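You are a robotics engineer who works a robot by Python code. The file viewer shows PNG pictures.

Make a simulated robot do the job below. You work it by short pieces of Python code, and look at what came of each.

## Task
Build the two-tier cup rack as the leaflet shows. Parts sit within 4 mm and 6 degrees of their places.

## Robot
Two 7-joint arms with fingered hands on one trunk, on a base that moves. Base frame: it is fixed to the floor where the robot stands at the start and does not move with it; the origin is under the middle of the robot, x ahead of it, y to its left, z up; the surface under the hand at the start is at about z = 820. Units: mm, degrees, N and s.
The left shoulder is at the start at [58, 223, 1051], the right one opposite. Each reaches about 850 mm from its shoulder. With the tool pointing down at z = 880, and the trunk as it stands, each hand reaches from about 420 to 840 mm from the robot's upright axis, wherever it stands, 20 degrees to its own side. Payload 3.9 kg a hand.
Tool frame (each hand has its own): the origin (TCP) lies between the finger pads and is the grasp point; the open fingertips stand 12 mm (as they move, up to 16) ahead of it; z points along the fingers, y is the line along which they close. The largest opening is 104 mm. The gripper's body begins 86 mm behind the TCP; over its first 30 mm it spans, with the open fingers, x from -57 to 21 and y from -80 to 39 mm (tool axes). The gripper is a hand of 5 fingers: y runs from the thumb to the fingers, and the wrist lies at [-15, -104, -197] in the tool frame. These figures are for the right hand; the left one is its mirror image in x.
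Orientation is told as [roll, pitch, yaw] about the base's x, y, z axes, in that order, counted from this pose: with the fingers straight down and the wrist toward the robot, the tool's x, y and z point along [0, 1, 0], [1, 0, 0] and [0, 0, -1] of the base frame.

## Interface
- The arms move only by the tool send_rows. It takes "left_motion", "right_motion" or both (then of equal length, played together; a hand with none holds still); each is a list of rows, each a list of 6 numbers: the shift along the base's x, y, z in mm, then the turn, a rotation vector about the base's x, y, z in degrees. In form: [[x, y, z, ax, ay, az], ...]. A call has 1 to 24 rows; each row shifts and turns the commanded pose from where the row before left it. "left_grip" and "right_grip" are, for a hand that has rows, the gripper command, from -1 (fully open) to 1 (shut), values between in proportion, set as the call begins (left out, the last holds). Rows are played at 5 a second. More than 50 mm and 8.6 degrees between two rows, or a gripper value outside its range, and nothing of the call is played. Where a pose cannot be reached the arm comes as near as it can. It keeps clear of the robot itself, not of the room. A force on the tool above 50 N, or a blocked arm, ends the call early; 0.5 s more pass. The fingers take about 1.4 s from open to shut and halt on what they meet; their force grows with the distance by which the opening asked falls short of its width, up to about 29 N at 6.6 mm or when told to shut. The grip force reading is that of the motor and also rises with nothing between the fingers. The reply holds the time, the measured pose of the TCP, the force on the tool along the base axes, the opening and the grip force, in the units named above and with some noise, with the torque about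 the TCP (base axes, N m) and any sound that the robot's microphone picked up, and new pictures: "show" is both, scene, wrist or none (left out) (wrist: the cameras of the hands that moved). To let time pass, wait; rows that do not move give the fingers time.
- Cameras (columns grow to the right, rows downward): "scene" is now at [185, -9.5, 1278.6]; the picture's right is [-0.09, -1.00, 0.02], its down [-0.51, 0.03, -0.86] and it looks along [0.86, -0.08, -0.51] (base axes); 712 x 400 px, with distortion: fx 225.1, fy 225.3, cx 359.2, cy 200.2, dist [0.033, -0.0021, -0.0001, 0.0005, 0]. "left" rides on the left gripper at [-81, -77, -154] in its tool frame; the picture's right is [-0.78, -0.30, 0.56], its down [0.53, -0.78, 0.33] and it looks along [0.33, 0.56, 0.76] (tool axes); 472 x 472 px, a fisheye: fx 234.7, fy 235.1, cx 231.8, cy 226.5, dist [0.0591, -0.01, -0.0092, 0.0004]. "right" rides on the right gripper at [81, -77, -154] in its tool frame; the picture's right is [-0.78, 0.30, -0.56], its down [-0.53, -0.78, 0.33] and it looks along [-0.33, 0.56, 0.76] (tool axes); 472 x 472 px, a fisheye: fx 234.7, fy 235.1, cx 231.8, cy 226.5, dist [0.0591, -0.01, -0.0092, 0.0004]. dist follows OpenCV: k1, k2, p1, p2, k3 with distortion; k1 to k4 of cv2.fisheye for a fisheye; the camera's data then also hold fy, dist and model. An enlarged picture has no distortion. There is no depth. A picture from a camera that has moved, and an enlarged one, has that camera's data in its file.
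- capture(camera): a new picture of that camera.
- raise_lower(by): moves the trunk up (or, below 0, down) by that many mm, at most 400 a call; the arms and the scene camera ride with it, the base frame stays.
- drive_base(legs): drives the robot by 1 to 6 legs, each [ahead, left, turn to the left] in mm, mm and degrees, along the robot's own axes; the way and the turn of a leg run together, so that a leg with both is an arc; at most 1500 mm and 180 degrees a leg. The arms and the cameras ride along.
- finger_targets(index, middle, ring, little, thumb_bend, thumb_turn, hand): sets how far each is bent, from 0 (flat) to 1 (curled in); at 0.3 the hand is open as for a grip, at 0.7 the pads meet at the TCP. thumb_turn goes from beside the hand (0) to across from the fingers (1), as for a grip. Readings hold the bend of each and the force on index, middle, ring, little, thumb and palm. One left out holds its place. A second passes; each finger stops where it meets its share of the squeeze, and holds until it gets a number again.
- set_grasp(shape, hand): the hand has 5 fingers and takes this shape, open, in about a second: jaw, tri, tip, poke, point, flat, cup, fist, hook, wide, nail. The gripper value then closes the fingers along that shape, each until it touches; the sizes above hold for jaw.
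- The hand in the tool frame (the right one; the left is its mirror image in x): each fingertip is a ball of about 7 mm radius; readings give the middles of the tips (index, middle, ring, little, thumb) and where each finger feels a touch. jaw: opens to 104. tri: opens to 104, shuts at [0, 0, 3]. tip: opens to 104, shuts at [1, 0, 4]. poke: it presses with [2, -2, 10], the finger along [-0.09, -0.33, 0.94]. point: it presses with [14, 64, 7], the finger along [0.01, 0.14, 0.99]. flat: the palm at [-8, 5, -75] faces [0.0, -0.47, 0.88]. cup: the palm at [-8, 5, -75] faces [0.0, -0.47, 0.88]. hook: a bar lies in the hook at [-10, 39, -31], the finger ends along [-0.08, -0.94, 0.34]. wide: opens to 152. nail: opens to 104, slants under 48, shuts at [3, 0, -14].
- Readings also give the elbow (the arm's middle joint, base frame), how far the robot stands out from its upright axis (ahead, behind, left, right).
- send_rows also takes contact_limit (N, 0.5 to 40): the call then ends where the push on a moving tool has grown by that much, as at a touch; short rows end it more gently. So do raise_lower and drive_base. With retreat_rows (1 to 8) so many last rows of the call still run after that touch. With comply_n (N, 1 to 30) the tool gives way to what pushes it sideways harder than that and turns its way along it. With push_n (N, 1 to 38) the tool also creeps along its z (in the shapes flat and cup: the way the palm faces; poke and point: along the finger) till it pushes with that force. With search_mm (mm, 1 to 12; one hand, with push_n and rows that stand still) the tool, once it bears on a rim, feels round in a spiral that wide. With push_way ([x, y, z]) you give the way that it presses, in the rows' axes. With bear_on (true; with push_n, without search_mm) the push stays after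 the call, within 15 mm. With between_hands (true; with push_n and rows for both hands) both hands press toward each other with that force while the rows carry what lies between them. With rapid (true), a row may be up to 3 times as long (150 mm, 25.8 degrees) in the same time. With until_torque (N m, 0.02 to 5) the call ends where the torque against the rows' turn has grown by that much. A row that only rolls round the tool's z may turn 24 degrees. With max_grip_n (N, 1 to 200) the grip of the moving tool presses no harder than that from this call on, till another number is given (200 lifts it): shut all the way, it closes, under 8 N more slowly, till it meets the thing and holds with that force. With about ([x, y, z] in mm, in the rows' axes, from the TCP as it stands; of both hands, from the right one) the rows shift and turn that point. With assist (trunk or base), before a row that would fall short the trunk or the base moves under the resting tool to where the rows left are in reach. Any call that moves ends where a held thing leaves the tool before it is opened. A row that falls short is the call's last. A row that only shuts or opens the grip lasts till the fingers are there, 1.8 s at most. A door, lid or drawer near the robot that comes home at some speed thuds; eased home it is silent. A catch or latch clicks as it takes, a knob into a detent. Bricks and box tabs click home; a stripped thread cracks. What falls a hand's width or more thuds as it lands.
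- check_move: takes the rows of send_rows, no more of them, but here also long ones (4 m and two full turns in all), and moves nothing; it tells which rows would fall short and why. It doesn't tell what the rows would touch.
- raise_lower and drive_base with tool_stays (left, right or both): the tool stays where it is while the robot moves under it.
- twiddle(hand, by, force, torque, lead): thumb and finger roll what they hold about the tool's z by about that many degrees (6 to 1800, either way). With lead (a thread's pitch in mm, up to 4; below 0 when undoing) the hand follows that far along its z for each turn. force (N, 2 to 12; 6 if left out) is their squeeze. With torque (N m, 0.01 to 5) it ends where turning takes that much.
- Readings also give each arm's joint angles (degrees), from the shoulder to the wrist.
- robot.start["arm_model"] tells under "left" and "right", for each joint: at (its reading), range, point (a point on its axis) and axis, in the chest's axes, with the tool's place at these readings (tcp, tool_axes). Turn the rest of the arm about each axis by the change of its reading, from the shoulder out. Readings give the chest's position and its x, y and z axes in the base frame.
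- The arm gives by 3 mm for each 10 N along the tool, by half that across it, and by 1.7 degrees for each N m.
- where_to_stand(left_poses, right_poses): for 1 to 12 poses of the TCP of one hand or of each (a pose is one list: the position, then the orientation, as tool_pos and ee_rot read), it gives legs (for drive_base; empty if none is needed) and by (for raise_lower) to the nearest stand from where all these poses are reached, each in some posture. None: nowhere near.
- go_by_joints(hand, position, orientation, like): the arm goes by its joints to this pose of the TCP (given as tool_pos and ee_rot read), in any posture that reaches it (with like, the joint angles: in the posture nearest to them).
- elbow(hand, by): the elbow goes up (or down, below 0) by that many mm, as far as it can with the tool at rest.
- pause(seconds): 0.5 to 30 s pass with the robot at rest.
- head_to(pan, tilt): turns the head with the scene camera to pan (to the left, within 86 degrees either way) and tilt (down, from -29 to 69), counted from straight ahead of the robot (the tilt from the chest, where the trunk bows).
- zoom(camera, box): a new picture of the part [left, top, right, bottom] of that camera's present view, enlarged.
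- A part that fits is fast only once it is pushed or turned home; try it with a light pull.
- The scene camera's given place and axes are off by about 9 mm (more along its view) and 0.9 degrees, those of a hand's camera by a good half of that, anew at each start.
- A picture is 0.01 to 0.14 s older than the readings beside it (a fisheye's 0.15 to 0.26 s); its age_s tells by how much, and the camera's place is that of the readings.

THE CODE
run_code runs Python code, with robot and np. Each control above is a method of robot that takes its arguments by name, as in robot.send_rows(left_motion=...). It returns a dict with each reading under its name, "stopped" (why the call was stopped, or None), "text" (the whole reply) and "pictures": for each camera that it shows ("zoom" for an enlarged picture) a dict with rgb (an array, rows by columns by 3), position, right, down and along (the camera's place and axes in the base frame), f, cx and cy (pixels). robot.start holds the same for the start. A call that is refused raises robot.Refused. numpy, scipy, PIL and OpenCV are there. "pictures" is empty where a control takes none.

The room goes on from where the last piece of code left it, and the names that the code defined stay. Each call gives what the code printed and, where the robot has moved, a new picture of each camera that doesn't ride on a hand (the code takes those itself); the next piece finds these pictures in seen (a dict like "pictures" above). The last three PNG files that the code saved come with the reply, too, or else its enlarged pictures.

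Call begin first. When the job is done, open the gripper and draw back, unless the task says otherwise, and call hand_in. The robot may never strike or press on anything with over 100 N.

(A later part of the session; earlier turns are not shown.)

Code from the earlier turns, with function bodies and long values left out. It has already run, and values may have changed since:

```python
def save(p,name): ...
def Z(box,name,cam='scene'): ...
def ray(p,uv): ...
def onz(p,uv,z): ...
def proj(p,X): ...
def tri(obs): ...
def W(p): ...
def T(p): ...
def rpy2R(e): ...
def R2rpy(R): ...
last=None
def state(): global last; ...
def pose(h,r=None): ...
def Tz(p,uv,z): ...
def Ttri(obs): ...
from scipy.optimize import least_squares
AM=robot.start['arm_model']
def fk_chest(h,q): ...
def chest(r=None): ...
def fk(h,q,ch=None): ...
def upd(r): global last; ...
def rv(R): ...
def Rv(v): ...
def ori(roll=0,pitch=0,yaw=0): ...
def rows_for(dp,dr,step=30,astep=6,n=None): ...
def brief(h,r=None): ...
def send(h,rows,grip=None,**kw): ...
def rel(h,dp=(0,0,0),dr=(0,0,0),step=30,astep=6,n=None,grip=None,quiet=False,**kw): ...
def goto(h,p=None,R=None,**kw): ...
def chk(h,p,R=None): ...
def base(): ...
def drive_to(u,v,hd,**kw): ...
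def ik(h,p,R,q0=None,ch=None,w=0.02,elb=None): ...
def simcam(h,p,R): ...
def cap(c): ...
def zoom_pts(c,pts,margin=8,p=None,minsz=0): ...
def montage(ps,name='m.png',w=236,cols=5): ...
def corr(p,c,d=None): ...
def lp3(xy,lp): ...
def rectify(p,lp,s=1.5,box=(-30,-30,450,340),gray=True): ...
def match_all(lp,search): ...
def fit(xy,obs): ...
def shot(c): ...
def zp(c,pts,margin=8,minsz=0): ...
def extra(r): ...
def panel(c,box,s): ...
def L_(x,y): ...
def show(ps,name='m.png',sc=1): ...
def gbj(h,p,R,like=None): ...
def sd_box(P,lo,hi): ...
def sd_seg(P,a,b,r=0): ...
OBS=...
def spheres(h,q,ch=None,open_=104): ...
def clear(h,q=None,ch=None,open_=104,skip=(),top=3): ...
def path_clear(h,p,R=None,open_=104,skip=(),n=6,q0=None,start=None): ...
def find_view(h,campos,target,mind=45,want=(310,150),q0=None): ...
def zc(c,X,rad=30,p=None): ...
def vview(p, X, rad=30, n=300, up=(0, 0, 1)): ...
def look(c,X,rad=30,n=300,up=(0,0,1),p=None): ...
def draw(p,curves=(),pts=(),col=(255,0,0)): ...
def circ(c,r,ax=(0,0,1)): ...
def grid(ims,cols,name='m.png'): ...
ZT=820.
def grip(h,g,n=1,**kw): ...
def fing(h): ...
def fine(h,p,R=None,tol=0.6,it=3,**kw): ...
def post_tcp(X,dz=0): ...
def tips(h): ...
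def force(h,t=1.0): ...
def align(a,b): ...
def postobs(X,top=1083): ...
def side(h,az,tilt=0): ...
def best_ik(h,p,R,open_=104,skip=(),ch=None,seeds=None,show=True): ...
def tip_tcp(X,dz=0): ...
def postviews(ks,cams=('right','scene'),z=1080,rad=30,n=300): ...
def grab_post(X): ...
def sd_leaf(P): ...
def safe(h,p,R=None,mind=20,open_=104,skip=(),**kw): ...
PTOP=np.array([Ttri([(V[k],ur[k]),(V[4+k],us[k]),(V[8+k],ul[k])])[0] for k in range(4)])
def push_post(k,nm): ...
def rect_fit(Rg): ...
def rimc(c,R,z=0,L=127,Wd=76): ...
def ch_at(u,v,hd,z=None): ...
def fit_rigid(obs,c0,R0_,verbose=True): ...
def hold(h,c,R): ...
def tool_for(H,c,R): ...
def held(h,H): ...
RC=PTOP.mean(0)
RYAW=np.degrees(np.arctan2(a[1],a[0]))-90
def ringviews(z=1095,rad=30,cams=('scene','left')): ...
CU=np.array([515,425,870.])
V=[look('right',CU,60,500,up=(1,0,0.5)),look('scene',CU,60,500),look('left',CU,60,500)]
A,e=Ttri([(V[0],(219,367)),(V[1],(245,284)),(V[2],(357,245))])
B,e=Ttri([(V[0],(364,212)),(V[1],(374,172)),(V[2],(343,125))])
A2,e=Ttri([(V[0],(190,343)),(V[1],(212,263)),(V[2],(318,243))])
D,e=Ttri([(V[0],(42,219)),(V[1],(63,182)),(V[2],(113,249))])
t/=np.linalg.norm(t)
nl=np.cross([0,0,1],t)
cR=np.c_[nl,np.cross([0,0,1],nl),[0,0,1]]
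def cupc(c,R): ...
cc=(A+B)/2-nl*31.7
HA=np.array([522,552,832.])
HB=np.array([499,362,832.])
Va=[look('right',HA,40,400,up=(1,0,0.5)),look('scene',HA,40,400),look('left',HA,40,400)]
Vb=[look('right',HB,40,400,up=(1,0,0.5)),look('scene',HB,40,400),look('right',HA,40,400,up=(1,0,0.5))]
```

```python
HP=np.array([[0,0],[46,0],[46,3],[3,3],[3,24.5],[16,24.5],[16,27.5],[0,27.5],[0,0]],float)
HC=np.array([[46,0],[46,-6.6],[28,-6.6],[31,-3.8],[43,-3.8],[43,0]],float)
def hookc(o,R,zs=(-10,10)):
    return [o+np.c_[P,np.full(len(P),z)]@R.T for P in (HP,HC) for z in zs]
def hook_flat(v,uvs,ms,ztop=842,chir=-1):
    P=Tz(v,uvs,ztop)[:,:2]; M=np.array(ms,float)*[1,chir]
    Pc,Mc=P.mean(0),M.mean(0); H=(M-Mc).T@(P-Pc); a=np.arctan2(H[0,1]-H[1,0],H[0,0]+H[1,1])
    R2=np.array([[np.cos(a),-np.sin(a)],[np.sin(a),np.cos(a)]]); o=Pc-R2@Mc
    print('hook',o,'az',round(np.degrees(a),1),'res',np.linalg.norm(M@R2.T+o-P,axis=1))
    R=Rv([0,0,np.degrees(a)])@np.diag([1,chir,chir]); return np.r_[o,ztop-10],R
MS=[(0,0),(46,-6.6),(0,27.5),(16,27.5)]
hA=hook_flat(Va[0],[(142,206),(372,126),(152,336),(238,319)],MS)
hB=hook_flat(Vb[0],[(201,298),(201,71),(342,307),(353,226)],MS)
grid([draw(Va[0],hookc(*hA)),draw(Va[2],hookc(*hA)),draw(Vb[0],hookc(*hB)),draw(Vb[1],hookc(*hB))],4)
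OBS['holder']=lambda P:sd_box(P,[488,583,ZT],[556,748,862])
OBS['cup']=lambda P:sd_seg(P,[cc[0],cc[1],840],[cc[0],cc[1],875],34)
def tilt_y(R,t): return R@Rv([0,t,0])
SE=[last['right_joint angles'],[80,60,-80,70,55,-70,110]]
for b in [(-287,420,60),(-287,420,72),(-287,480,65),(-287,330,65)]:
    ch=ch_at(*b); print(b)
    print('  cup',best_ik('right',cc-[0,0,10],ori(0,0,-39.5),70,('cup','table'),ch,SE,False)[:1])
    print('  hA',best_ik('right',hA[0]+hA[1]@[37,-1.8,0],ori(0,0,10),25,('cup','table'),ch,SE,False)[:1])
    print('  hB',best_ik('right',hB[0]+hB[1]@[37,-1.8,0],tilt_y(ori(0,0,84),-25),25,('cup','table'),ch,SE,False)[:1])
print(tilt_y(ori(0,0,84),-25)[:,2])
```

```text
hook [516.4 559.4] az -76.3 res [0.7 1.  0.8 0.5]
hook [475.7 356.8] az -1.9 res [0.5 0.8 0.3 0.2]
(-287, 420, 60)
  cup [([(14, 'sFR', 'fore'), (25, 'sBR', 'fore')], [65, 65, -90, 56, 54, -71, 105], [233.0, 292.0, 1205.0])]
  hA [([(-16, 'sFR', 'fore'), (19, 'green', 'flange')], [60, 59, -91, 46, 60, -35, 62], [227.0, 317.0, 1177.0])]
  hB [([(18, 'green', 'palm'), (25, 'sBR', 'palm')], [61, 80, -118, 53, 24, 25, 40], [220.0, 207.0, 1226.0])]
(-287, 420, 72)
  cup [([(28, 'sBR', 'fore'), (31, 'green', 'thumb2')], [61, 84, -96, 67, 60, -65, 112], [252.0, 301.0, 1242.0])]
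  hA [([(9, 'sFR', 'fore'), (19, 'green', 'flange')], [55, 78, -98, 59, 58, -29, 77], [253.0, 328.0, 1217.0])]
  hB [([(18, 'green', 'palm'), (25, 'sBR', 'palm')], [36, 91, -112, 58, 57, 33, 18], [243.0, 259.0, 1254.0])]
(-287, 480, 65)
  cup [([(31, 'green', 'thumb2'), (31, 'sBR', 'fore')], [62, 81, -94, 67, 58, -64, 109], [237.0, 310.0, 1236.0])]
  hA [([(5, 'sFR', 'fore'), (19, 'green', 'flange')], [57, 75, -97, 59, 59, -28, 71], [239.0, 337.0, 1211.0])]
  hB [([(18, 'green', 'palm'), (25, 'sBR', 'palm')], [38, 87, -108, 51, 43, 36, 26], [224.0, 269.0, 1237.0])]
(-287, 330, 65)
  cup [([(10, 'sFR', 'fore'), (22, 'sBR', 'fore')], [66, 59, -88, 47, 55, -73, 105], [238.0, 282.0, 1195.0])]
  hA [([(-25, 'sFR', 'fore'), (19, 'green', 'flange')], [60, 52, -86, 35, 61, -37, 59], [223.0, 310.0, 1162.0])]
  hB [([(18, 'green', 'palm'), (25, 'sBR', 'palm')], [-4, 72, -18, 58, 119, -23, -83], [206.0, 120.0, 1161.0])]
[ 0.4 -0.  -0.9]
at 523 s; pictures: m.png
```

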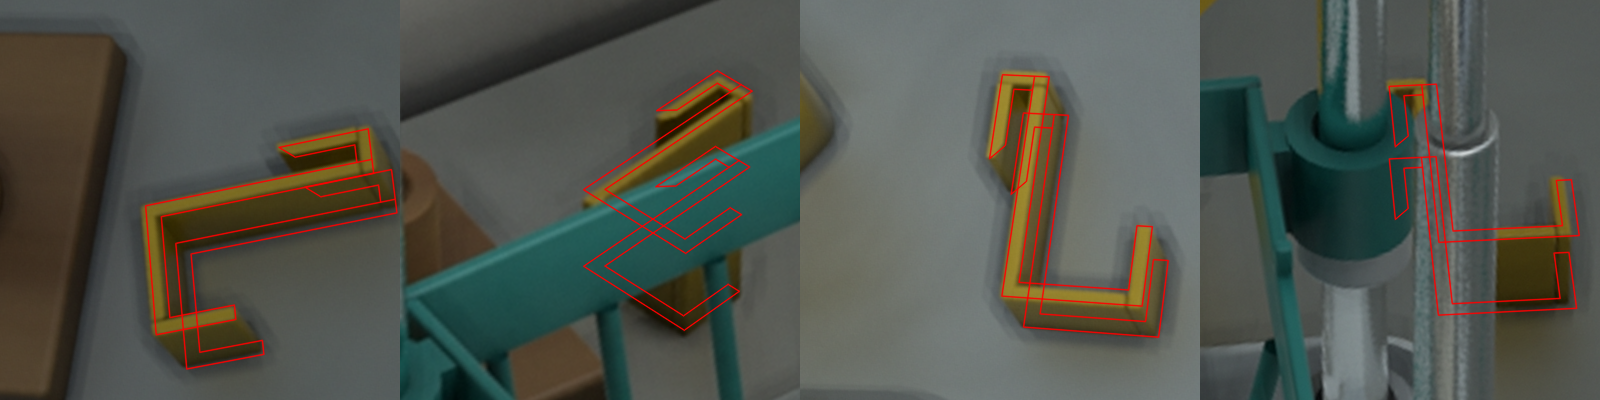

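```python
def ik_clear(h,p,R,open_,skip=(),ch=None,q0=None,want=45):
    ch=ch or chest(); q0=np.array(last[h+'_joint angles'] if q0 is None else q0,float); rg=np.array(AM[h]['range']); p=np.array(p,float)
    def f(q):
        pp,RR,pts=fk(h,q,ch); P,r,n=spheres(h,q,ch,open_); P=P[:11]; r=r[:11]
        d=np.min([g(P) for k,g in OBS.items() if k not in skip],0)-r
        return np.r_[pp-p,3*rv(RR@R.T),0.005*(q-q0),0.03*np.minimum(d-want,0)]
    s=least_squares(f,np.clip(q0,rg[:,0]+6.1,rg[:,1]-6.1),bounds=(rg[:,0]+6,rg[:,1]-6),max_nfev=80)
    return round(float(np.linalg.norm(s.fun[:6])),1),clear(h,s.x,ch,open_,skip,3),np.round(s.x).astype(int).tolist(),fk(h,s.x,ch)[2][3].round().tolist()
q0=[62,81,-94,67,58,-64,109]
for b in [(-287,560,65),(-287,620,60),(-287,620,70),(-287,700,55)]:
    ch=ch_at(*b); print(b)
    print('  cup',ik_clear('right',cc-[0,0,10],ori(0,0,-39.5),70,('cup','table'),ch,q0))
    print('  hA',ik_clear('right',hA[0]+hA[1]@[37,-1.8,0],ori(0,0,10),25,('cup','table'),ch,q0))
    print('  hA tilt',ik_clear('right',hA[0]+hA[1]@[37,-1.8,0],tilt_y(ori(0,0,10),-12),25,('cup','table'),ch,q0))
```

```text
(-287, 560, 65)
  cup (0.0, [(31, 'green', 'thumb2'), (38, 'sBR', 'palm'), (38, 'tray', 'thumb')], [58, 90, -98, 70, 60, -56, 107], [225.0, 347.0, 1257.0])
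  hA (0.0, [(19, 'green', 'flange'), (36, 'wall', 'knuck'), (39, 'holder', 'index')], [84, 80, -141, 62, 61, -14, 80], [240.0, 396.0, 1248.0])
  hA tilt (0.0, [(10, 'sBL', 'cam'), (17, 'green', 'flange'), (31, 'holder', 'knuck')], [62, 80, -108, 63, 52, -33, 74], [238.0, 395.0, 1228.0])
(-287, 620, 60)
  cup (0.0, [(31, 'green', 'thumb2'), (38, 'sBR', 'palm'), (38, 'tray', 'thumb')], [58, 88, -97, 67, 60, -52, 102], [207.0, 370.0, 1253.0])
  hA (0.0, [(19, 'green', 'flange'), (36, 'wall', 'knuck'), (39, 'holder', 'index')], [78, 79, -135, 59, 74, -11, 63], [224.0, 415.0, 1242.0])
  hA tilt (0.0, [(10, 'sBL', 'cam'), (17, 'green', 'flange'), (31, 'holder', 'knuck')], [57, 79, -102, 61, 53, -30, 67], [221.0, 411.0, 1223.0])
(-287, 620, 70)
  cup (0.0, [(31, 'green', 'thumb2'), (38, 'sBR', 'palm'), (38, 'tray', 'thumb')], [56, 100, -108, 71, 65, -43, 108], [221.0, 404.0, 1288.0])
  hA (0.0, [(19, 'green', 'flange'), (36, 'wall', 'knuck'), (39, 'holder', 'index')], [45, 92, -109, 63, 55, -6, 85], [237.0, 439.0, 1260.0])
  hA tilt (0.0, [(10, 'sBL', 'cam'), (17, 'green', 'flange'), (31, 'holder', 'knuck')], [49, 91, -107, 67, 48, -22, 83], [239.0, 445.0, 1255.0])
(-287, 700, 55)
  cup (0.0, [(31, 'green', 'thumb2'), (38, 'sBR', 'palm'), (38, 'tray', 'thumb')], [58, 87, -98, 61, 63, -46, 93], [186.0, 412.0, 1249.0])
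  hA (0.0, [(19, 'green', 'flange'), (36, 'wall', 'knuck'), (39, 'holder', 'index')], [48, 80, -95, 52, 99, -14, 24], [195.0, 438.0, 1218.0])
  hA tilt (0.0, [(10, 'sBL', 'cam'), (17, 'green', 'flange'), (31, 'holder', 'knuck')], [56, 79, -103, 57, 60, -23, 56], [201.0, 449.0, 1221.0])
at 523 s; pictures: none, as the robot has not moved
```

```python
def rob(a,l,z):
    b=base(); t=np.radians(b[2]); return np.array([b[0]+a*np.cos(t)-l*np.sin(t),b[1]+a*np.sin(t)+l*np.cos(t),z])
hd=base()[2]
safe('left',rob(470,180,1230),ori(0,0,hd-15),open_=30)
safe('right',[420,200,1220],ori(0,0,10),open_=40)
print(last['stands out'])
drive_to(-310,600,62); drive_to(-287,600,62,contact_limit=15)
brief('left'); brief('right'); print(clear('left'),clear('right')); upd(robot.head_to(pan=-65,tilt=40))
```

```text
plan left err 0.0 [(139, 'leaf', 'thumb'), (261, 'sFL', 'index'), (298, 'lwall', 'wrist')] q [ 95  50 -67 109  76 -88  43]
left pos [ -18.   844.8 1230.7] rpy [-0.1 -0.2 21.9] F [-0.5 -0.4 -0.5] w 31.9 gf 0.1 elb [-377.1  929.2 1305.8] q [ 97  50 -69 110  77 -87  44] 
  plan right err 0.0 [(109, 'wall', 'knuck'), (159, 'sBR', 'index'), (204, 'sFR', 'cam')] q [ 89  83 -62  85  71 -84  25]
right pos [ 420.7  199.4 1218.8] rpy [-0.1  0.   9.8] F [ 1.  -0.2  0.8] w 37.0 gf 0.1 elb [  94.2   19.7 1279.1] q [ 87  83 -60  85  71 -84  25] 
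[533.0, 305.0, 535.0, 662.0]
base [-312.8  600.8   62.5] None
base [-286.9  599.7   62.4] None
left pos [-226.  1098.9 1231.1] rpy [ 0.1  0.  47.6] F [-0.   0.1  0. ] w 31.9 gf 0.0 elb [-590.7 1018.5 1305. ] q [ 97  50 -69 110  77 -87  44] 
right pos [ 446.8  710.9 1219. ] rpy [ 0.  -0.2 35.9] F [-0.9  0.9 -0.5] w 37.0 gf 0.0 elb [ 229.6  406.2 1281.8] q [ 87  84 -60  86  71 -84  25] 
[(137, 'lwall', 'little'), (444, 'table', 'index'), (489, 'leaf', 'index')] [(76, 'wall', 'little'), (120, 'sBL', 'thumb'), (131, 'leaf', 'upper')]
at 533 s; pictures: scene
```

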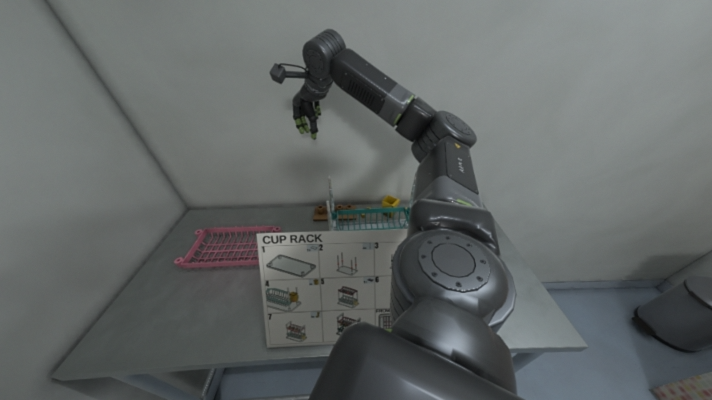

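```python
RCp=ori(0,0,-39.5)
grip('right',-0.35)
safe('right',[490,520,1170],ori(0,0,-10),open_=70)
safe('right',[cc[0],cc[1],1130],RCp,open_=70)
safe('right',[cc[0],cc[1],1020],RCp,open_=70,step=20)
safe('right',[cc[0],cc[1],930],RCp,open_=70,step=12,mind=15,contact_limit=5); state(); fing('right'); print(clear('right',open_=70))
grid([draw(look(c_,cc,60,450,up=(1,0,0.5)),cupc(cc+nl*1.8,cR)) for c_ in ('right','scene')],2)
```

```text
plan right err 0.0 [(62, 'wall', 'index'), (107, 'sBL', 'thumb'), (133, 'leaf', 'upper')] q [ 82 102 -67  89  60 -86  57]
right pos [ 492.6  518.8 1170.4] rpy [ -0.2   0.1 -10.1] F [ 0.4 -0.5  0.1] w 69.8 gf 0.2 elb [ 180.1  314.3 1291.1] q [ 79 102 -64  89  60 -85  57] 
  plan right err 0.0 [(43, 'wall', 'index'), (99, 'sBR', 'thumb'), (152, 'leaf', 'upper')] q [ 76 102 -70  79  55 -90  78]
right pos [ 515.2  436.5 1126.7] rpy [  0.4   0.1 -39.5] F [-0.1  0.3 -0.6] w 69.8 gf 0.0 elb [ 179.6  313.4 1290.9] q [ 75 103 -69  80  56 -90  78] 
  plan right err 0.0 [(43, 'wall', 'index'), (53, 'sBR', 'palm'), (98, 'green', 'thumb')] q [ 70 101 -84  80  58 -73  90]
right pos [ 513.3  437.8 1020.5] rpy [ -0.2  -0.2 -39.3] F [-0.4  1.   0.2] w 69.8 gf 0.0 elb [ 184.9  315.5 1289.7] q [ 69 102 -84  81  58 -73  90] 
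  plan right err 0.0 [(25, 'cup', 'index'), (36, 'green', 'thumb'), (38, 'sBR', 'palm')] q [ 63  95 -94  74  59 -60 100]
right pos [514.3 436.2 931.2] rpy [ -0.4  -0.1 -39.9] F [ 0.  -0.1  0.7] w 69.8 gf 0.1 elb [ 200.8  341.8 1273.4] q [ 62  96 -93  75  59 -60 100] 
right tri w 69.8 gf 0.1 tips [[8.7, 42.2, 2.9], [-8.7, 41.8, 4.2], [-25.2, -7.5, -55.5], [-36.2, -9.4, -62.2], [-1.3, -42.7, 2.5]] ff [0.0, 0.0, 0.0, 0.1, 0.0, 0.0] []
[(26, 'cup', 'index'), (35, 'green', 'thumb'), (36, 'sBR', 'palm')]
at 544 s; pictures: scene, m.png
```

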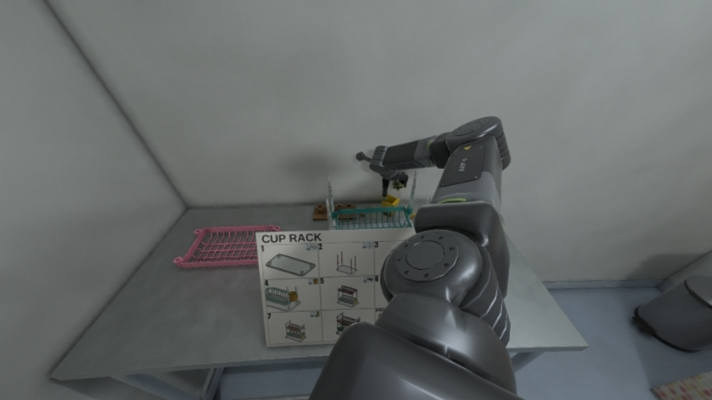

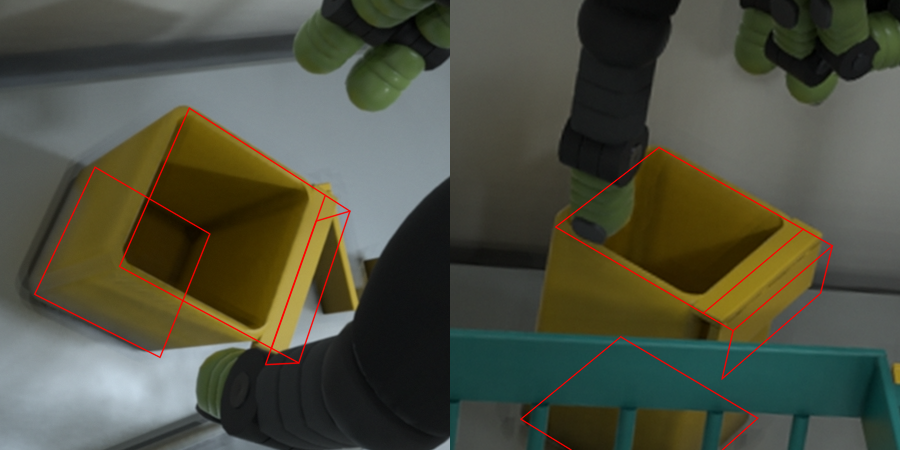

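```python
safe('right',[cc[0],cc[1],883],RCp,open_=70,step=8,mind=15,skip=('cup',),contact_limit=4)
grip('right',0.25,max_grip_n=8); state(); fing('right'); print(clear('right',open_=48,skip=('cup',)))
OBS.pop('cup')
rel('right',[0,0,30],step=8); fing('right')
HC_=hold('right',cc+[0,0,30],cR)
safe('right',[cc[0],cc[1]+5,1190],RCp,open_=48,step=20,mind=15); fing('right')
```

```text
plan right err 0.0 [(31, 'green', 'thumb2'), (37, 'tray', 'thumb'), (38, 'sBR', 'palm')] q [ 58  91 -98  70  60 -53 104]
right pos [515.2 433.9 883.8] rpy [  0.4   0.  -39.5] F [ 0.8 -0.8  0.1] w 69.8 gf 0.1 elb [ 213.3  360.2 1260.7] q [ 57  91 -97  70  60 -52 105] 
right tri w 45.4 gf 8.1 tips [[8.6, 28.8, 4.4], [-8.1, 29.9, 4.0], [-25.5, -6.5, -63.9], [-36.2, -6.3, -69.1], [0.4, -30.8, 2.6]] ff [4.1, 3.6, 0.0, 0.1, 7.6, 0.0] [('right_touch', [[8.5, 23.9, 3.7], [-9.6, 23.5, 4.2], None, None, [-0.2, -26.1, 3.4]])]
[(35, 'green', 'thumb2'), (35, 'sBR', 'palm'), (43, 'tray', 'thumb')]
right pos [517.1 436.3 913.6] rpy [  0.4   0.  -39.5] F [ 0.2  0.5 -1.1] w 45.4 gf 8.0 elb [ 206.1  347.6 1268.9] q [ 59  94 -94  73  59 -57 102] 
right tri w 45.4 gf 8.0 tips [[8.6, 28.8, 4.4], [-8.1, 29.9, 4.0], [-25.1, -5.3, -64.7], [-37.2, -5.0, -71.3], [0.4, -30.8, 2.6]] ff [4.2, 3.6, 0.0, 0.0, 7.5, 0.1] [('right_touch', [[9.2, 24.2, 4.1], [-9.0, 24.0, 4.8], None, None, [-0.2, -25.7, 4.0]])]
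  plan right err 0.0 [(39, 'sBR', 'palm'), (50, 'wall', 'index'), (57, 'green', 'thumb')] q [  74   99  -55   76   51 -100   70]
right pos [ 513.3  439.9 1188. ] rpy [  0.1   0.5 -39.3] F [ 0.1  0.6 -0.9] w 45.5 gf 8.4 elb [ 191.2  324.9 1291.7] q [ 71 100 -53  77  53 -99  71] 
right tri w 45.5 gf 8.4 tips [[8.6, 28.8, 4.4], [-8.1, 29.9, 4.0], [-26.7, -3.3, -65.6], [-37.2, -5.0, -71.3], [0.8, -31.2, 3.7]] ff [4.1, 3.4, 0.0, 0.0, 7.4, 0.0] [('right_touch', [[9.1, 24.2, 4.0], [-7.7, 24.4, 4.0], None, None, [0.5, -25.9, 3.4]])]
at 553 s; pictures: scene
```

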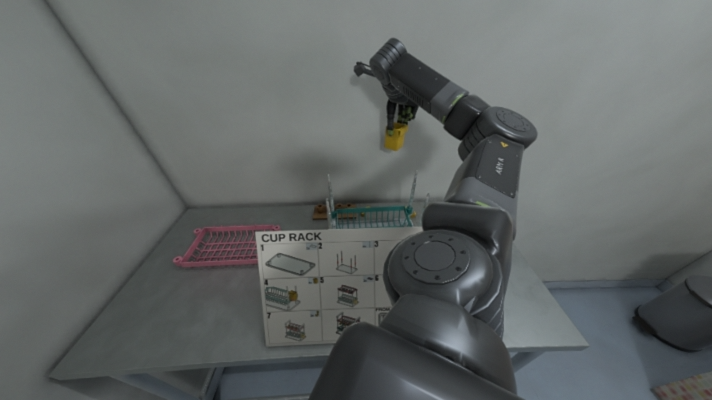

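```python
safe('right',[330,560,1200],ori(0,0,35),open_=48,step=25,astep=5)
drive_to(-310,230,25); drive_to(-290,230,25,contact_limit=15); brief('right'); fing('right'); print(clear('left'),clear('right'))
upd(robot.head_to(pan=-20,tilt=48))
OBS['h1']=lambda P:sd_box(P,[40,275,ZT],[200,362,842]); OBS['h2']=lambda P:sd_box(P,[420,115,ZT],[505,275,842])
for yaw in (90,105): print(ik_clear('right',[250,170,883],ori(0,0,yaw),48))
print(ik_clear('right',[358.6,341,912],tilt_y(ori(0,0,91.3),-15),10,('green',)))
```

```text
plan right err 0.0 [(81, 'wall', 'index'), (122, 'sBR', 'ring'), (137, 'sFL', 'index')] q [ 85 119 -61 118  86 -78  29]
right pos [ 330.   557.6 1200. ] rpy [-0.4 -0.5 35. ] F [ 0.2 -0.7  0.3] w 44.2 gf 8.5 elb [ 112.7  241.4 1288.7] q [ 88 119 -64 119  85 -77  28] 
base [-309.9  226.9   24.5] None
base [-291.4  230.5   24.5] None
right pos [ 171.9 -181.1 1199.7] rpy [-0.3 -0.5 -3. ] F [ 0.2  0.1 -0.8] w 44.0 gf 8.4 elb [-197.6 -295.5 1286. ] q [ 88 119 -64 119  85 -77  28] 
right tri w 44.0 gf 8.4 tips [[8.6, 28.8, 4.4], [-8.9, 30.1, 3.6], [-26.7, -3.3, -65.6], [-37.2, -5.0, -71.3], [0.0, -31.3, 3.3]] ff [4.0, 2.8, 0.1, 0.0, 6.9, 0.1] [('right_touch', [[8.5, 25.1, 3.6], [-8.9, 24.9, 3.8], None, None, [-0.4, -25.8, 2.6]])]
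[(147, 'leaf', 'index'), (218, 'sFL', 'ring'), (300, 'sFR', 'index')] [(365, 'wall', 'index'), (409, 'table', 'thumb'), (540, 'leaf', 'cam')]
(0.0, [(53, 'table', 'thumb'), (85, 'h1', 'index'), (130, 'h2', 'little')], [51, 57, -69, 84, 101, -50, -54], [63.0, -146.0, 1158.0])
(0.0, [(52, 'table', 'index'), (84, 'h1', 'index'), (138, 'h2', 'little')], [52, 53, -66, 76, 106, -62, -72], [72.0, -124.0, 1148.0])
(0.0, [(19, 'sBR', 'little'), (19, 'sFR', 'palm'), (50, 'tray', 'index')], [65, 28, -71, 55, 88, -47, -56], [116.0, 21.0, 1153.0])
at 564 s; pictures: scene
```

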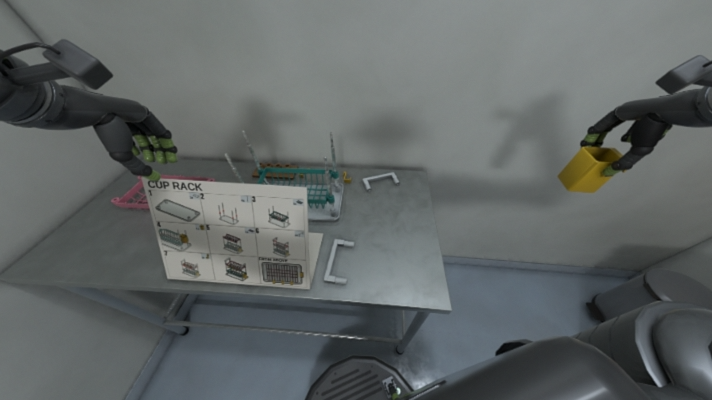

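```python
safe('right',[250,120,1080],ori(0,0,60),open_=48,step=25,astep=5)
safe('right',[270,170,905],ori(0,0,100),open_=48,step=20,astep=5); state(); fing('right')
def cupc(c,R):
    sq=lambda z:np.array([[24,24,z],[24,-24,z],[-24,-24,z],[-24,24,z],[24,24,z]])
    lip=np.array([[22.5,24,0],[31.7,24,0],[31.7,-24,0],[22.5,-24,0]]); lip2=np.array([[31.7,24,0],[31.7,24,-17],[31.7,-24,-17],[31.7,-24,0]])
    return [c+a@R.T for a in (sq(0),sq(-72),lip,lip2)]
c,R=held('right',HC_); print(c,rv(R))
grid([draw(look(c_,c-[0,0,30],60,400),cupc(c,R)) for c_ in ('right','scene','left')],3)
```

```text
plan right err 0.0 [(213, 'sFR', 'index'), (247, 'leaf', 'index'), (249, 'table', 'thumb')] q [ 80  77 -77 109  91 -56  -5]
right pos [ 253.   120.8 1078.1] rpy [-0.1  0.  60. ] F [ 0.6 -0.1 -0.3] w 44.1 gf 7.8 elb [  29.4 -218.1 1260.6] q [ 76  77 -74 109  90 -56  -4] 
  plan right err 0.0 [(75, 'table', 'ring'), (104, 'h1', 'index'), (129, 'h2', 'little')] q [ 60  54 -75  76 111 -58 -69]
right pos [267.8 168.9 905.4] rpy [  0.2   0.1 100. ] F [0.4 0.2 0.1] w 44.3 gf 7.7 elb [  80.  -131.7 1178.9] q [ 60  55 -75  77 111 -58 -68] 
right tri w 44.3 gf 7.3 tips [[8.1, 29.8, 4.3], [-8.9, 30.1, 3.6], [-26.7, -3.3, -65.6], [-37.2, -5.0, -71.3], [1.0, -30.8, 3.4]] ff [4.4, 3.3, 0.0, 0.1, 7.7, 0.1] [('right_touch', [[7.8, 25.0, 3.7], [-9.5, 24.5, 4.1], None, None, [1.0, -25.0, 2.8]])]
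[269.3 167.6 915.5] [-0.1 -0.2 10. ]
at 572 s; pictures: scene, m.png
```

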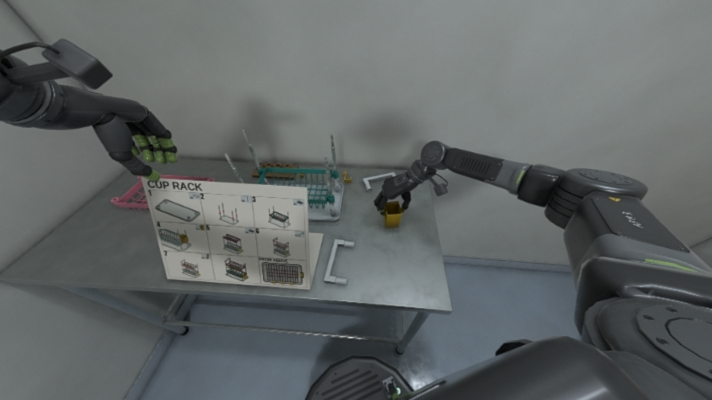

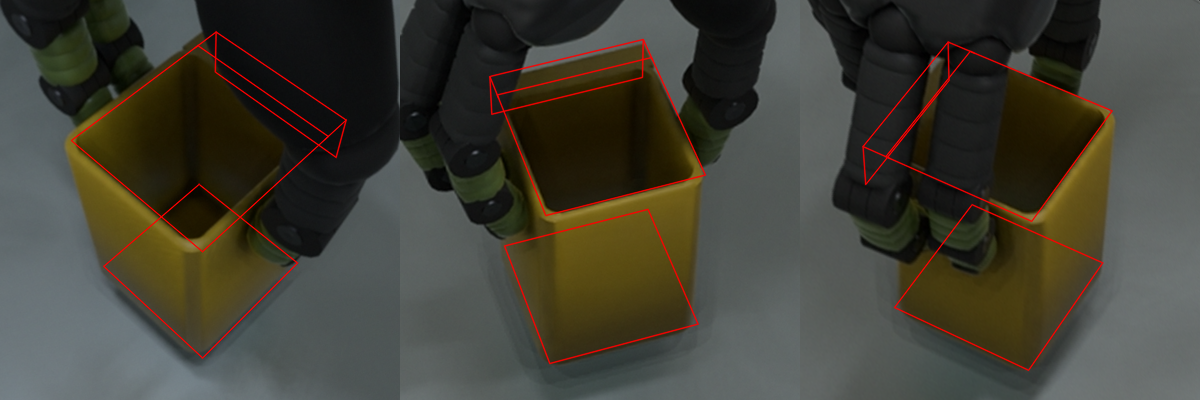

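```python
rel('right',[0,0,-28],step=3,contact_limit=2.5)
cc,cR=held('right',HC_); print(cc)
grip('right',-0.35); rel('right',[0,0,70],step=15)
az=np.degrees(np.arctan2(cR[1,0],cR[0,0])); cR=Rv([0,0,az]); cc[2]=894
RC2=tilt_y(ori(0,0,az),15); print(RC2[:,2])
grip('right',0.45)
safe('right',cc+cR@[-22.7,0,45],RC2,open_=28,step=20,astep=5); state()
V=[look(c_,cc-[0,0,10],50,400) for c_ in ('right','scene','left')]
grid([draw(v,cupc(cc,cR)) for v in V],3)
```

```text
>> stopped in row 10 (right hand): the force on the tool changed by as much as was asked; the commanded pose now lies on the row's line, as far along as the tool got
right pos [268.6 169.3 882.3] rpy [  0.2   0.1 100. ] F [-0.8  0.   0.7] w 45.4 gf 7.8 elb [  84.7 -124.  1167.6] q [ 58  54 -75  75 111 -57 -70] STOP:stopped in row 10 (right hand): the force on the tool changed by as much as was asked; the commanded pose now lies on the row's line, as far along as the tool got
[270.  168.2 892.5]
right pos [266.2 169.2 952.6] rpy [  0.2   0.1 100. ] F [-0.9 -0.6 -0.2] w 69.5 gf 0.1 elb [  81.6 -138.6 1196.4] q [ 63  58 -72  82 110 -62 -63] 
[-0.   0.3 -1. ]
  plan right err 0.0 [(101, 'table', 'ring'), (140, 'h1', 'index'), (153, 'h2', 'ring')] q [ 47  67 -66 114  37 -53  77]
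right pos [250.1 162.1 937.8] rpy [15.1  0.1  9.8] F [ 0.7 -0.5  0. ] w 30.3 gf 0.1 elb [  39.3 -190.1 1191.5] q [ 52  68 -74 114  37 -52  80]
at 584 s; pictures: scene, m.png
```

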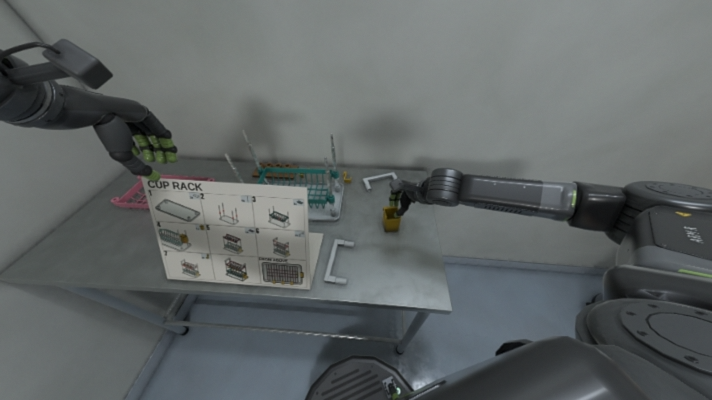

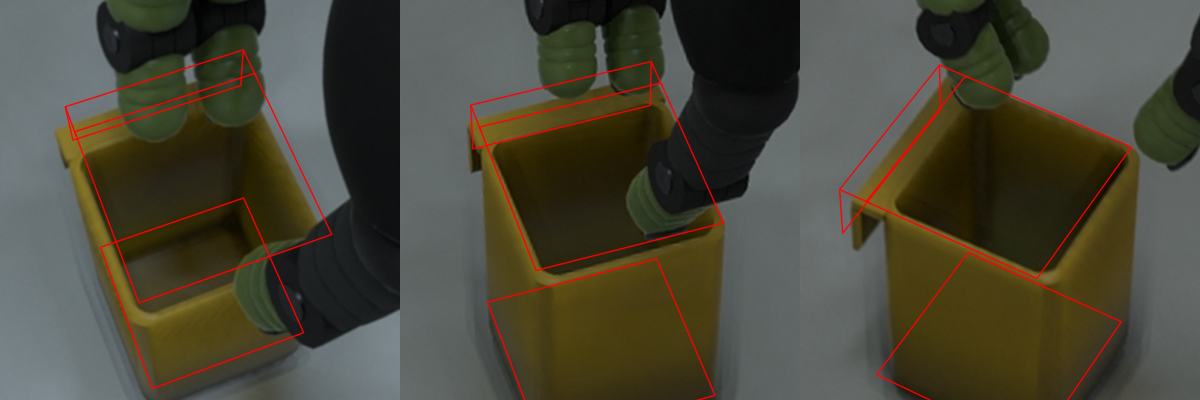

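```python
cc,cR=fit_rigid([(V[0],[31.7,24,0],(54,131)),(V[0],[-24,24,0],(140,325)),(V[1],[31.7,24,0],(69,124)),(V[1],[31.7,-24,0],(259,83)),(V[1],[-24,24,0],(139,292)),(V[1],[-24,-24,0],(326,233)),(V[2],[31.7,24,0],(52,204)),(V[2],[-24,24,0],(248,289)),(V[2],[-24,-24,0],(341,153))],cc,cR)
az=np.degrees(np.arctan2(cR[1,0],cR[0,0])); cR=Rv([0,0,az])
for t in (-8,-12): print(ik_clear('right',[358.6,341,910],tilt_y(ori(0,0,91.3),t),10,('green',)))
RC2=tilt_y(ori(0,0,az),-12)
safe('right',cc+cR@[-22.7,0,25],RC2,open_=28,step=10,astep=4)
fine('right',cc+cR@[-22.7,0.5,-9],RC2,tol=1,it=2,step=6,contact_limit=3)
grip('right',1,max_grip_n=10); state(); fing('right')
upd(robot.finger_targets(hand='right',little=1.0)); fing('right')
rel('right',[0,0,30],step=8); state(); fing('right')
V=[look(c_,cc+[0,0,10],55,400) for c_ in ('right','scene','left')]
grid([draw(v,cupc(cc+[0,0,30],cR)) for v in V],3)
```

```text
fit [265.2 168.8 893.3] rpy [-0.7  2.  10.5] res [ 2.7 -0.7  0.1 -0.3  0.   0.4 -2.5 -1.1 -0.6 -1.3 -0.4  0.6  0.1  0.7  0.8  0.2  0.8  0.6]
(0.0, [(14, 'sBR', 'knuck'), (27, 'sFR', 'palm'), (49, 'tray', 'index')], [62, 21, -54, 45, 82, -59, -62], [109.0, 53.0, 1135.0])
(0.0, [(17, 'sBR', 'knuck'), (22, 'sFR', 'palm'), (48, 'tray', 'index')], [62, 25, -61, 51, 84, -54, -58], [111.0, 34.0, 1138.0])
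  plan right err 0.0 [(87, 'table', 'index'), (108, 'leaf', 'cam'), (129, 'h1', 'thumb')] q [ 58  53 -81 112  28 -82  74]
right pos [240.5 164.8 918.4] rpy [-12.2   0.   10.4] F [-0.7  0.4  0.7] w 30.3 gf 0.2 elb [  78.3 -123.  1162.1] q [ 57  53 -80 113  27 -83  74] 
right pos [242.7 165.  883.2] rpy [-11.6   0.   11. ] F [-0.3  0.3  0.1] w 30.3 gf 0.1 elb [  78.9 -120.5 1153.9] q [ 55  52 -82 109  24 -78  76] 
right tri w 0.6 gf 9.7 tips [[8.9, 5.1, 4.5], [-8.7, 5.4, 3.0], [-25.8, -6.3, -62.0], [-36.3, -8.2, -66.1], [-0.7, -7.8, 1.5]] ff [4.2, 4.3, 0.1, 0.0, 8.5, 0.0] [('right_touch', [[9.2, 0.2, 3.9], [-9.3, -0.5, 2.6], None, None, [0.1, -3.1, 1.7]])]
right fingers w 0.7 gf 8.5 tips [[8.9, 5.1, 4.5], [-8.7, 5.4, 3.0], [-25.1, -6.3, -63.9], [-35.1, -9.1, -67.8], [-0.7, -7.8, 1.5]] ff [4.3, 4.1, 0.0, 0.0, 8.4, 0.0] [('right_touch', [[8.9, -0.6, 3.5], [-8.6, 0.4, 2.9], None, None, [0.2, -3.5, 2.7]])]
right pos [242.5 163.8 913.6] rpy [-11.6  -0.   10.9] F [-0.4 -0.1  0.2] w 0.7 gf 8.6 elb [  79.9 -124.3 1160.6] q [ 57  54 -80 112  27 -82  74] 
right fingers w 0.7 gf 8.5 tips [[8.9, 5.1, 4.5], [-8.7, 5.4, 3.0], [-25.1, -6.3, -63.9], [-35.1, -9.1, -67.8], [-0.7, -7.8, 1.5]] ff [4.5, 4.1, 0.1, 0.0, 8.4, 0.1] [('right_touch', [[9.2, 0.5, 3.9], [-8.3, -0.7, 2.9], None, None, [0.4, -2.5, 3.2]])]
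at 594 s; pictures: scene, m.png
```

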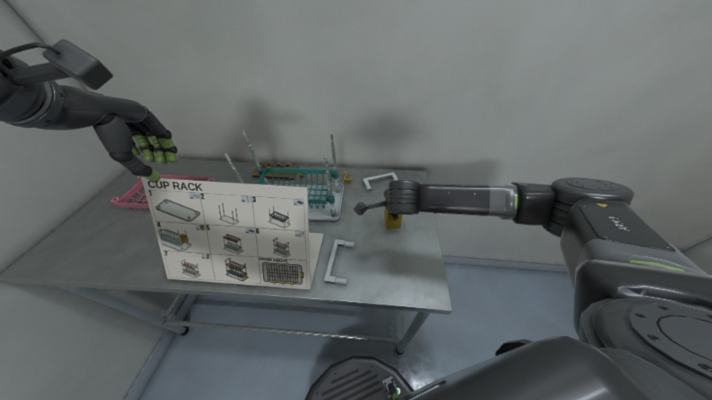

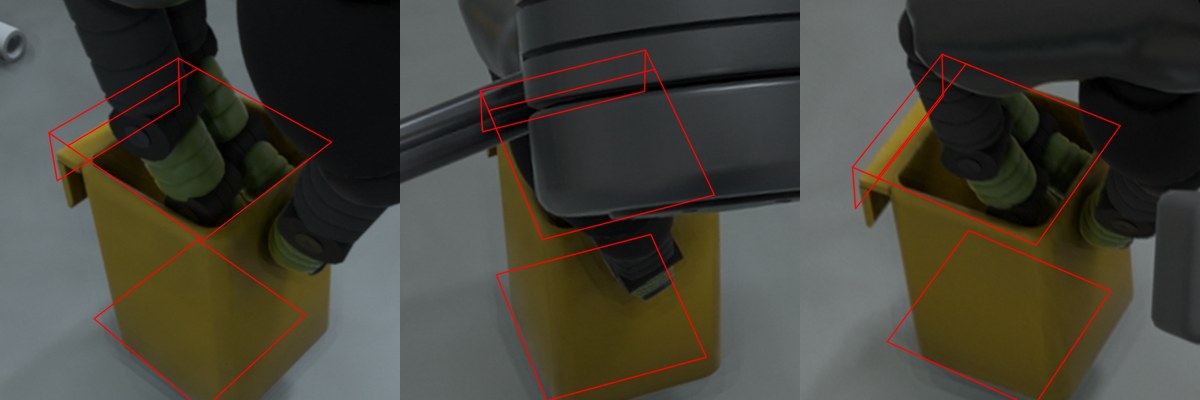

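```python
c,R=fit_rigid([(V[0],[31.7,24,0],(57,152)),(V[0],[31.7,24,-17],(70,208)),(V[0],[-24,24,0],(201,240)),(V[2],[31.7,24,0],(59,183)),(V[2],[-24,24,0],(239,238)),(V[2],[31.7,24,-17],(66,226)),(V[1],[-24,-24,-72],(320,367))],cc+[0,0,30],cR)
HC_=hold('right',c,R)
Rk=Rv([0,0,RYAW]); RCU=Rv([0,0,RYAW+90])
cup_goal=RC+Rk@np.array([0,-125.5-26.2,0]); cup_goal[2]=922.3; print(cup_goal)
safe('right',*tool_for(HC_,[300,220,960],Rv([0,0,60])),open_=3,step=15,astep=5)
safe('right',*tool_for(HC_,cup_goal+[0,-45,30],RCU),open_=3,step=12,astep=5); state(); fing('right')
c,R=held('right',HC_)
V=[look(c_,c-[0,-10,25],60,500) for c_ in ('right','scene','left')]
grid([draw(v,cupc(c,R)) for v in V],3)
```

```text
fit [265.7 167.9 920.5] rpy [-0.9  6.8 11.8] res [-0.8  0.3 -0.8 -1.9  1.5 -0.5 -1.   0.3 -0.1  1.  -0.2  0.1  1.2  1.5]
[359.1 366.3 922.3]
  plan right err 0.0 [(88, 'table', 'index'), (122, 'leaf', 'cam'), (125, 'h1', 'index')] q [ 66  62 -85 103  51 -36  19]
right pos [288.9 201.  949.9] rpy [-10.8  -6.9  58.9] F [ 0.9  0.4 -0.7] w 0.7 gf 8.3 elb [  69.9 -160.  1205.4] q [ 66  62 -85 104  50 -36  20] 
  plan right err 0.0 [(58, 'sBR', 'knuck'), (63, 'sFR', 'knuck'), (70, 'green', 'index')] q [ 67  38 -75  61 105 -46 -61]
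right pos [358.4 298.9 942.7] rpy [-10.4  -6.8  90.2] F [ 0.7 -0.2 -0.2] w 0.7 gf 8.3 elb [ 120.6  -33.8 1186.8] q [ 70  39 -81  62 110 -44 -62] 
right fingers w 0.7 gf 8.4 tips [[8.9, 5.1, 4.5], [-8.7, 5.4, 3.0], [-25.1, -6.3, -63.9], [-35.1, -9.1, -67.8], [-0.7, -7.8, 1.5]] ff [4.4, 4.1, 0.0, 0.0, 8.3, 0.0] [('right_touch', [[8.9, -0.3, 2.5], [-9.3, -0.4, 3.0], None, None, [0.7, -2.7, 2.1]])]
at 600 s; pictures: scene, m.png
```

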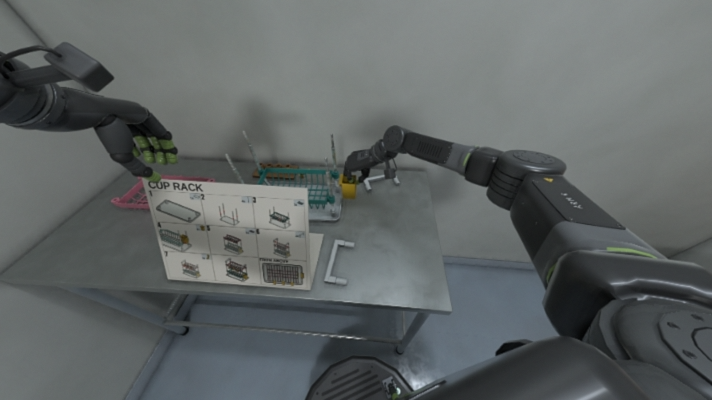

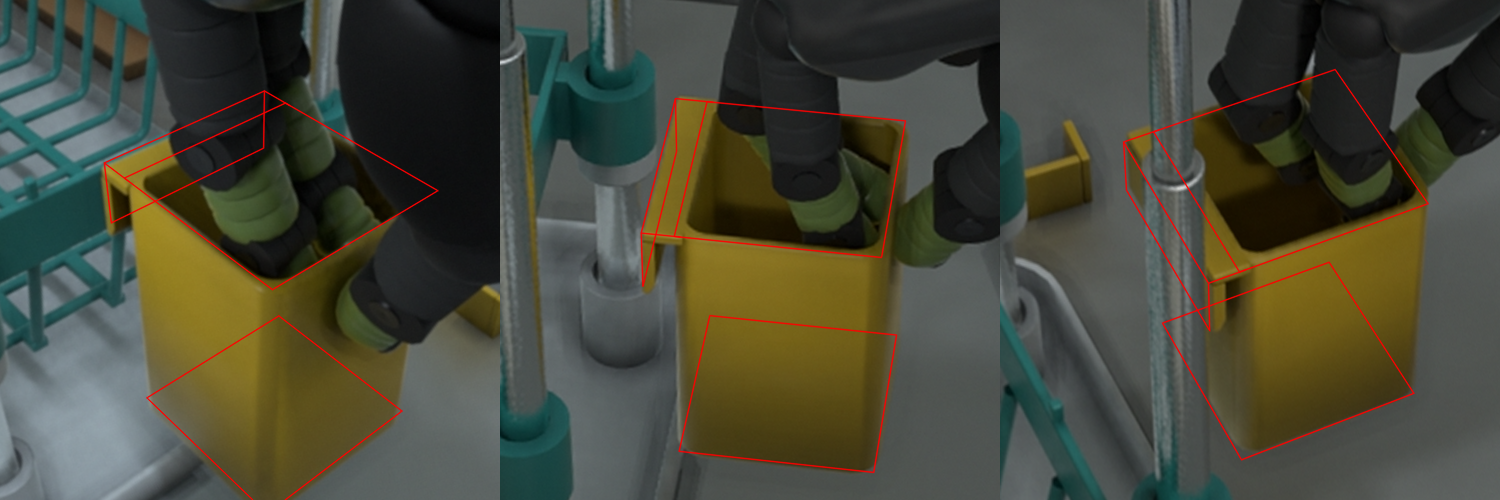

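```python
safe('right',*tool_for(HC_,cup_goal+[0,-2,27],RCU),open_=3,step=6,mind=12,skip=('green',),contact_limit=2.5); state()
c,R=held('right',HC_); print(c-cup_goal)
Xr=cup_goal+[0,26,5]
V=[look(c_,Xr,42,500) for c_ in ('right','scene','left')]
rim=[RC*[1,1,0]+np.array([[76,-127,920],[-76,-127,920]])@Rk.T, RC*[1,1,0]+np.array([[76,-124,920],[-76,-124,920]])@Rk.T]
grid([draw(v,cupc(c,R)[2:]+rim) for v in V],3)
```

```text
plan right err 0.0 [(22, 'sBR', 'knuck'), (30, 'sFR', 'palm'), (79, 'tray', 'index')] q [ 71  31 -82  56 108 -43 -61]
right pos [358.7 342.6 940.3] rpy [-10.6  -6.8  90.6] F [-1.   0.8  0. ] w 0.7 gf 8.4 elb [ 126.2    0.5 1184.8] q [ 70  32 -81  57 108 -43 -60] 
[-0.1 -1.3 27.7]
at 602 s; pictures: scene, m.png
```

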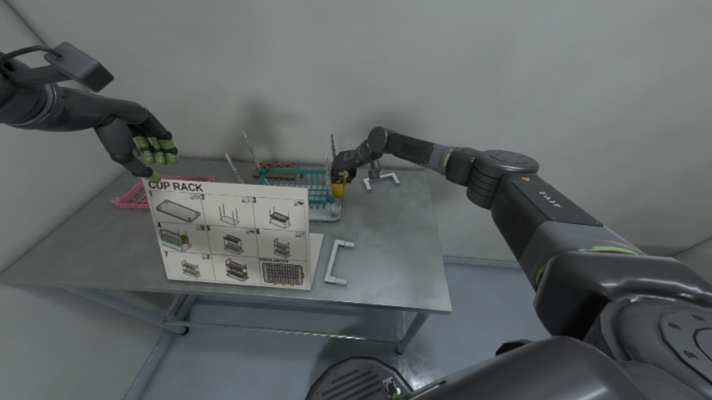

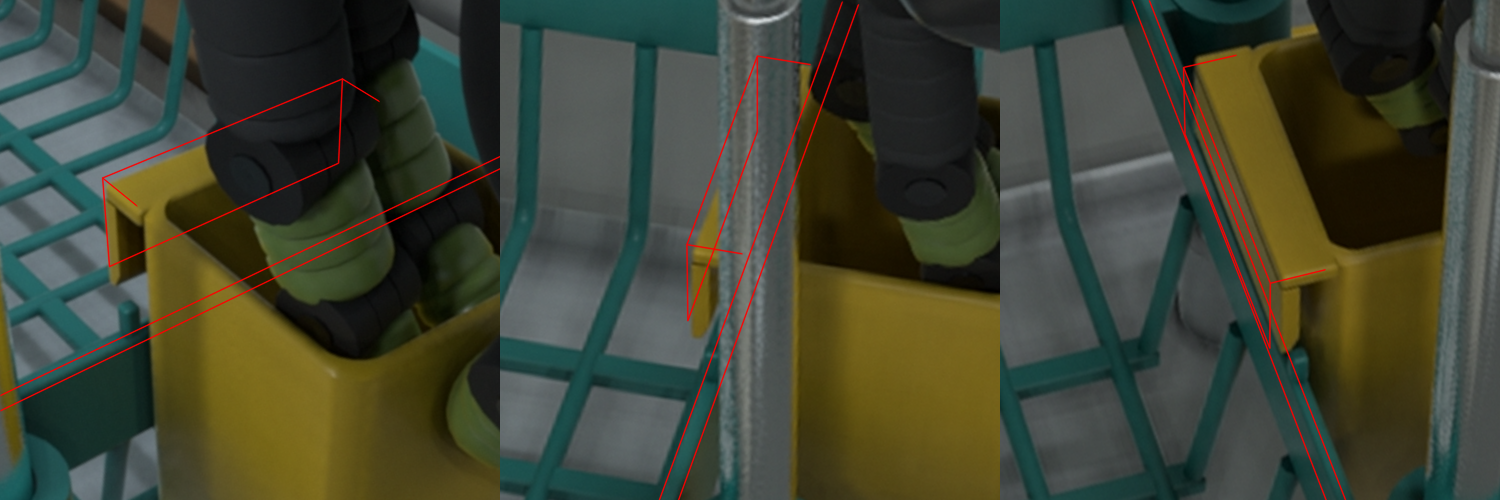

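```python
pg,e=Ttri([(V[0],(128,304)),(V[2],(299,351))]); lp_,e2=Ttri([(V[0],(104,178)),(V[1],(192,249)),(V[2],(281,283))]); print(pg,e,lp_,e2)
print('peg in rack',Rk.T@(pg-RC),'lip corner in rack',Rk.T@(lp_-RC))
```

```text
[334.5 390.7 929. ] [0.5, 0.5] [333.3 394.6 950.5] [0.5, 0.4, 0.2]
peg in rack [ -24.1 -126.8 -156.6] lip corner in rack [ -25.2 -122.8 -135.1]
at 602 s; pictures: none, as the robot has not moved
```

```python
lb,e=Ttri([(V[0],(117,284)),(V[1],(198,337)),(V[2],(288,351))]); print(Rk.T@(lb-RC),e)
V2=[look(c_,cup_goal+[-20,20,0],80,700) for c_ in ('right','left')]
rr=[circ([X[0],X[1],920],11) for X in PTOP[2:]]
pegs=[RC*[1,1,0]+np.array([[x,-125.5,920],[x,-125.5,927]])@Rk.T for x in (-27,27)]
grid([draw(v,rr+pegs) for v in V2],2)
```

```text
[ -24.9 -124.1 -154.5] [0.3, 0.8, 0.6]
at 602 s; pictures: m.png
```

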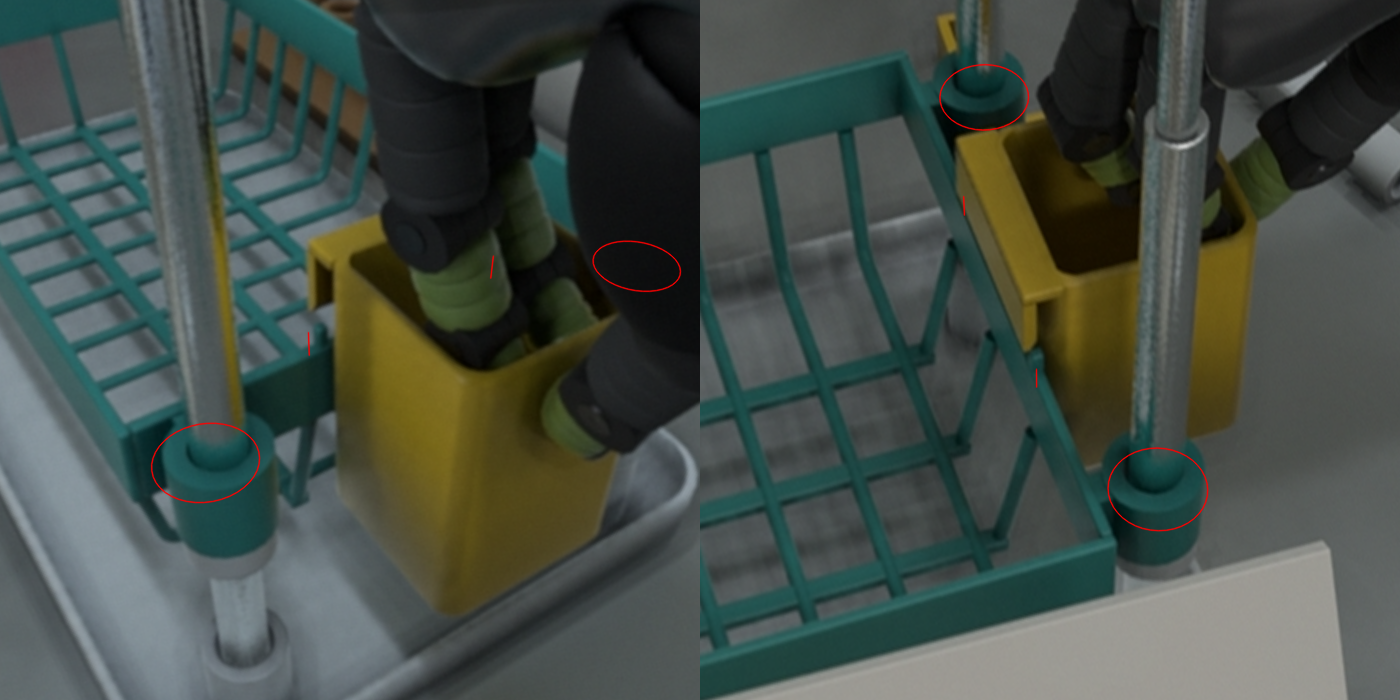

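```python
rel('right',[4,1.8,0],step=3)
a=look('right',Xr,42,400); b=look('left',Xr,42,400)
rel('right',[0,0,-20],step=2,contact_limit=2); state()
grid([a,b,look('right',Xr,42,400),look('left',Xr,42,400)],4)
```

```text
right pos [363.1 343.5 938.8] rpy [-10.6  -6.8  90.6] F [ 0.1  0.3 -1.1] w 0.7 gf 8.2 elb [ 125.8    7.  1182.3] q [ 70  31 -80  54 108 -44 -62] 
right pos [361.7 342.8 919.6] rpy [-10.6  -6.8  90.6] F [ 0.2 -0.1 -0.8] w 0.7 gf 8.8 elb [ 124.9   14.6 1169.9] q [ 68  30 -79  52 108 -43 -64]
at 606 s; pictures: scene, m.png
```

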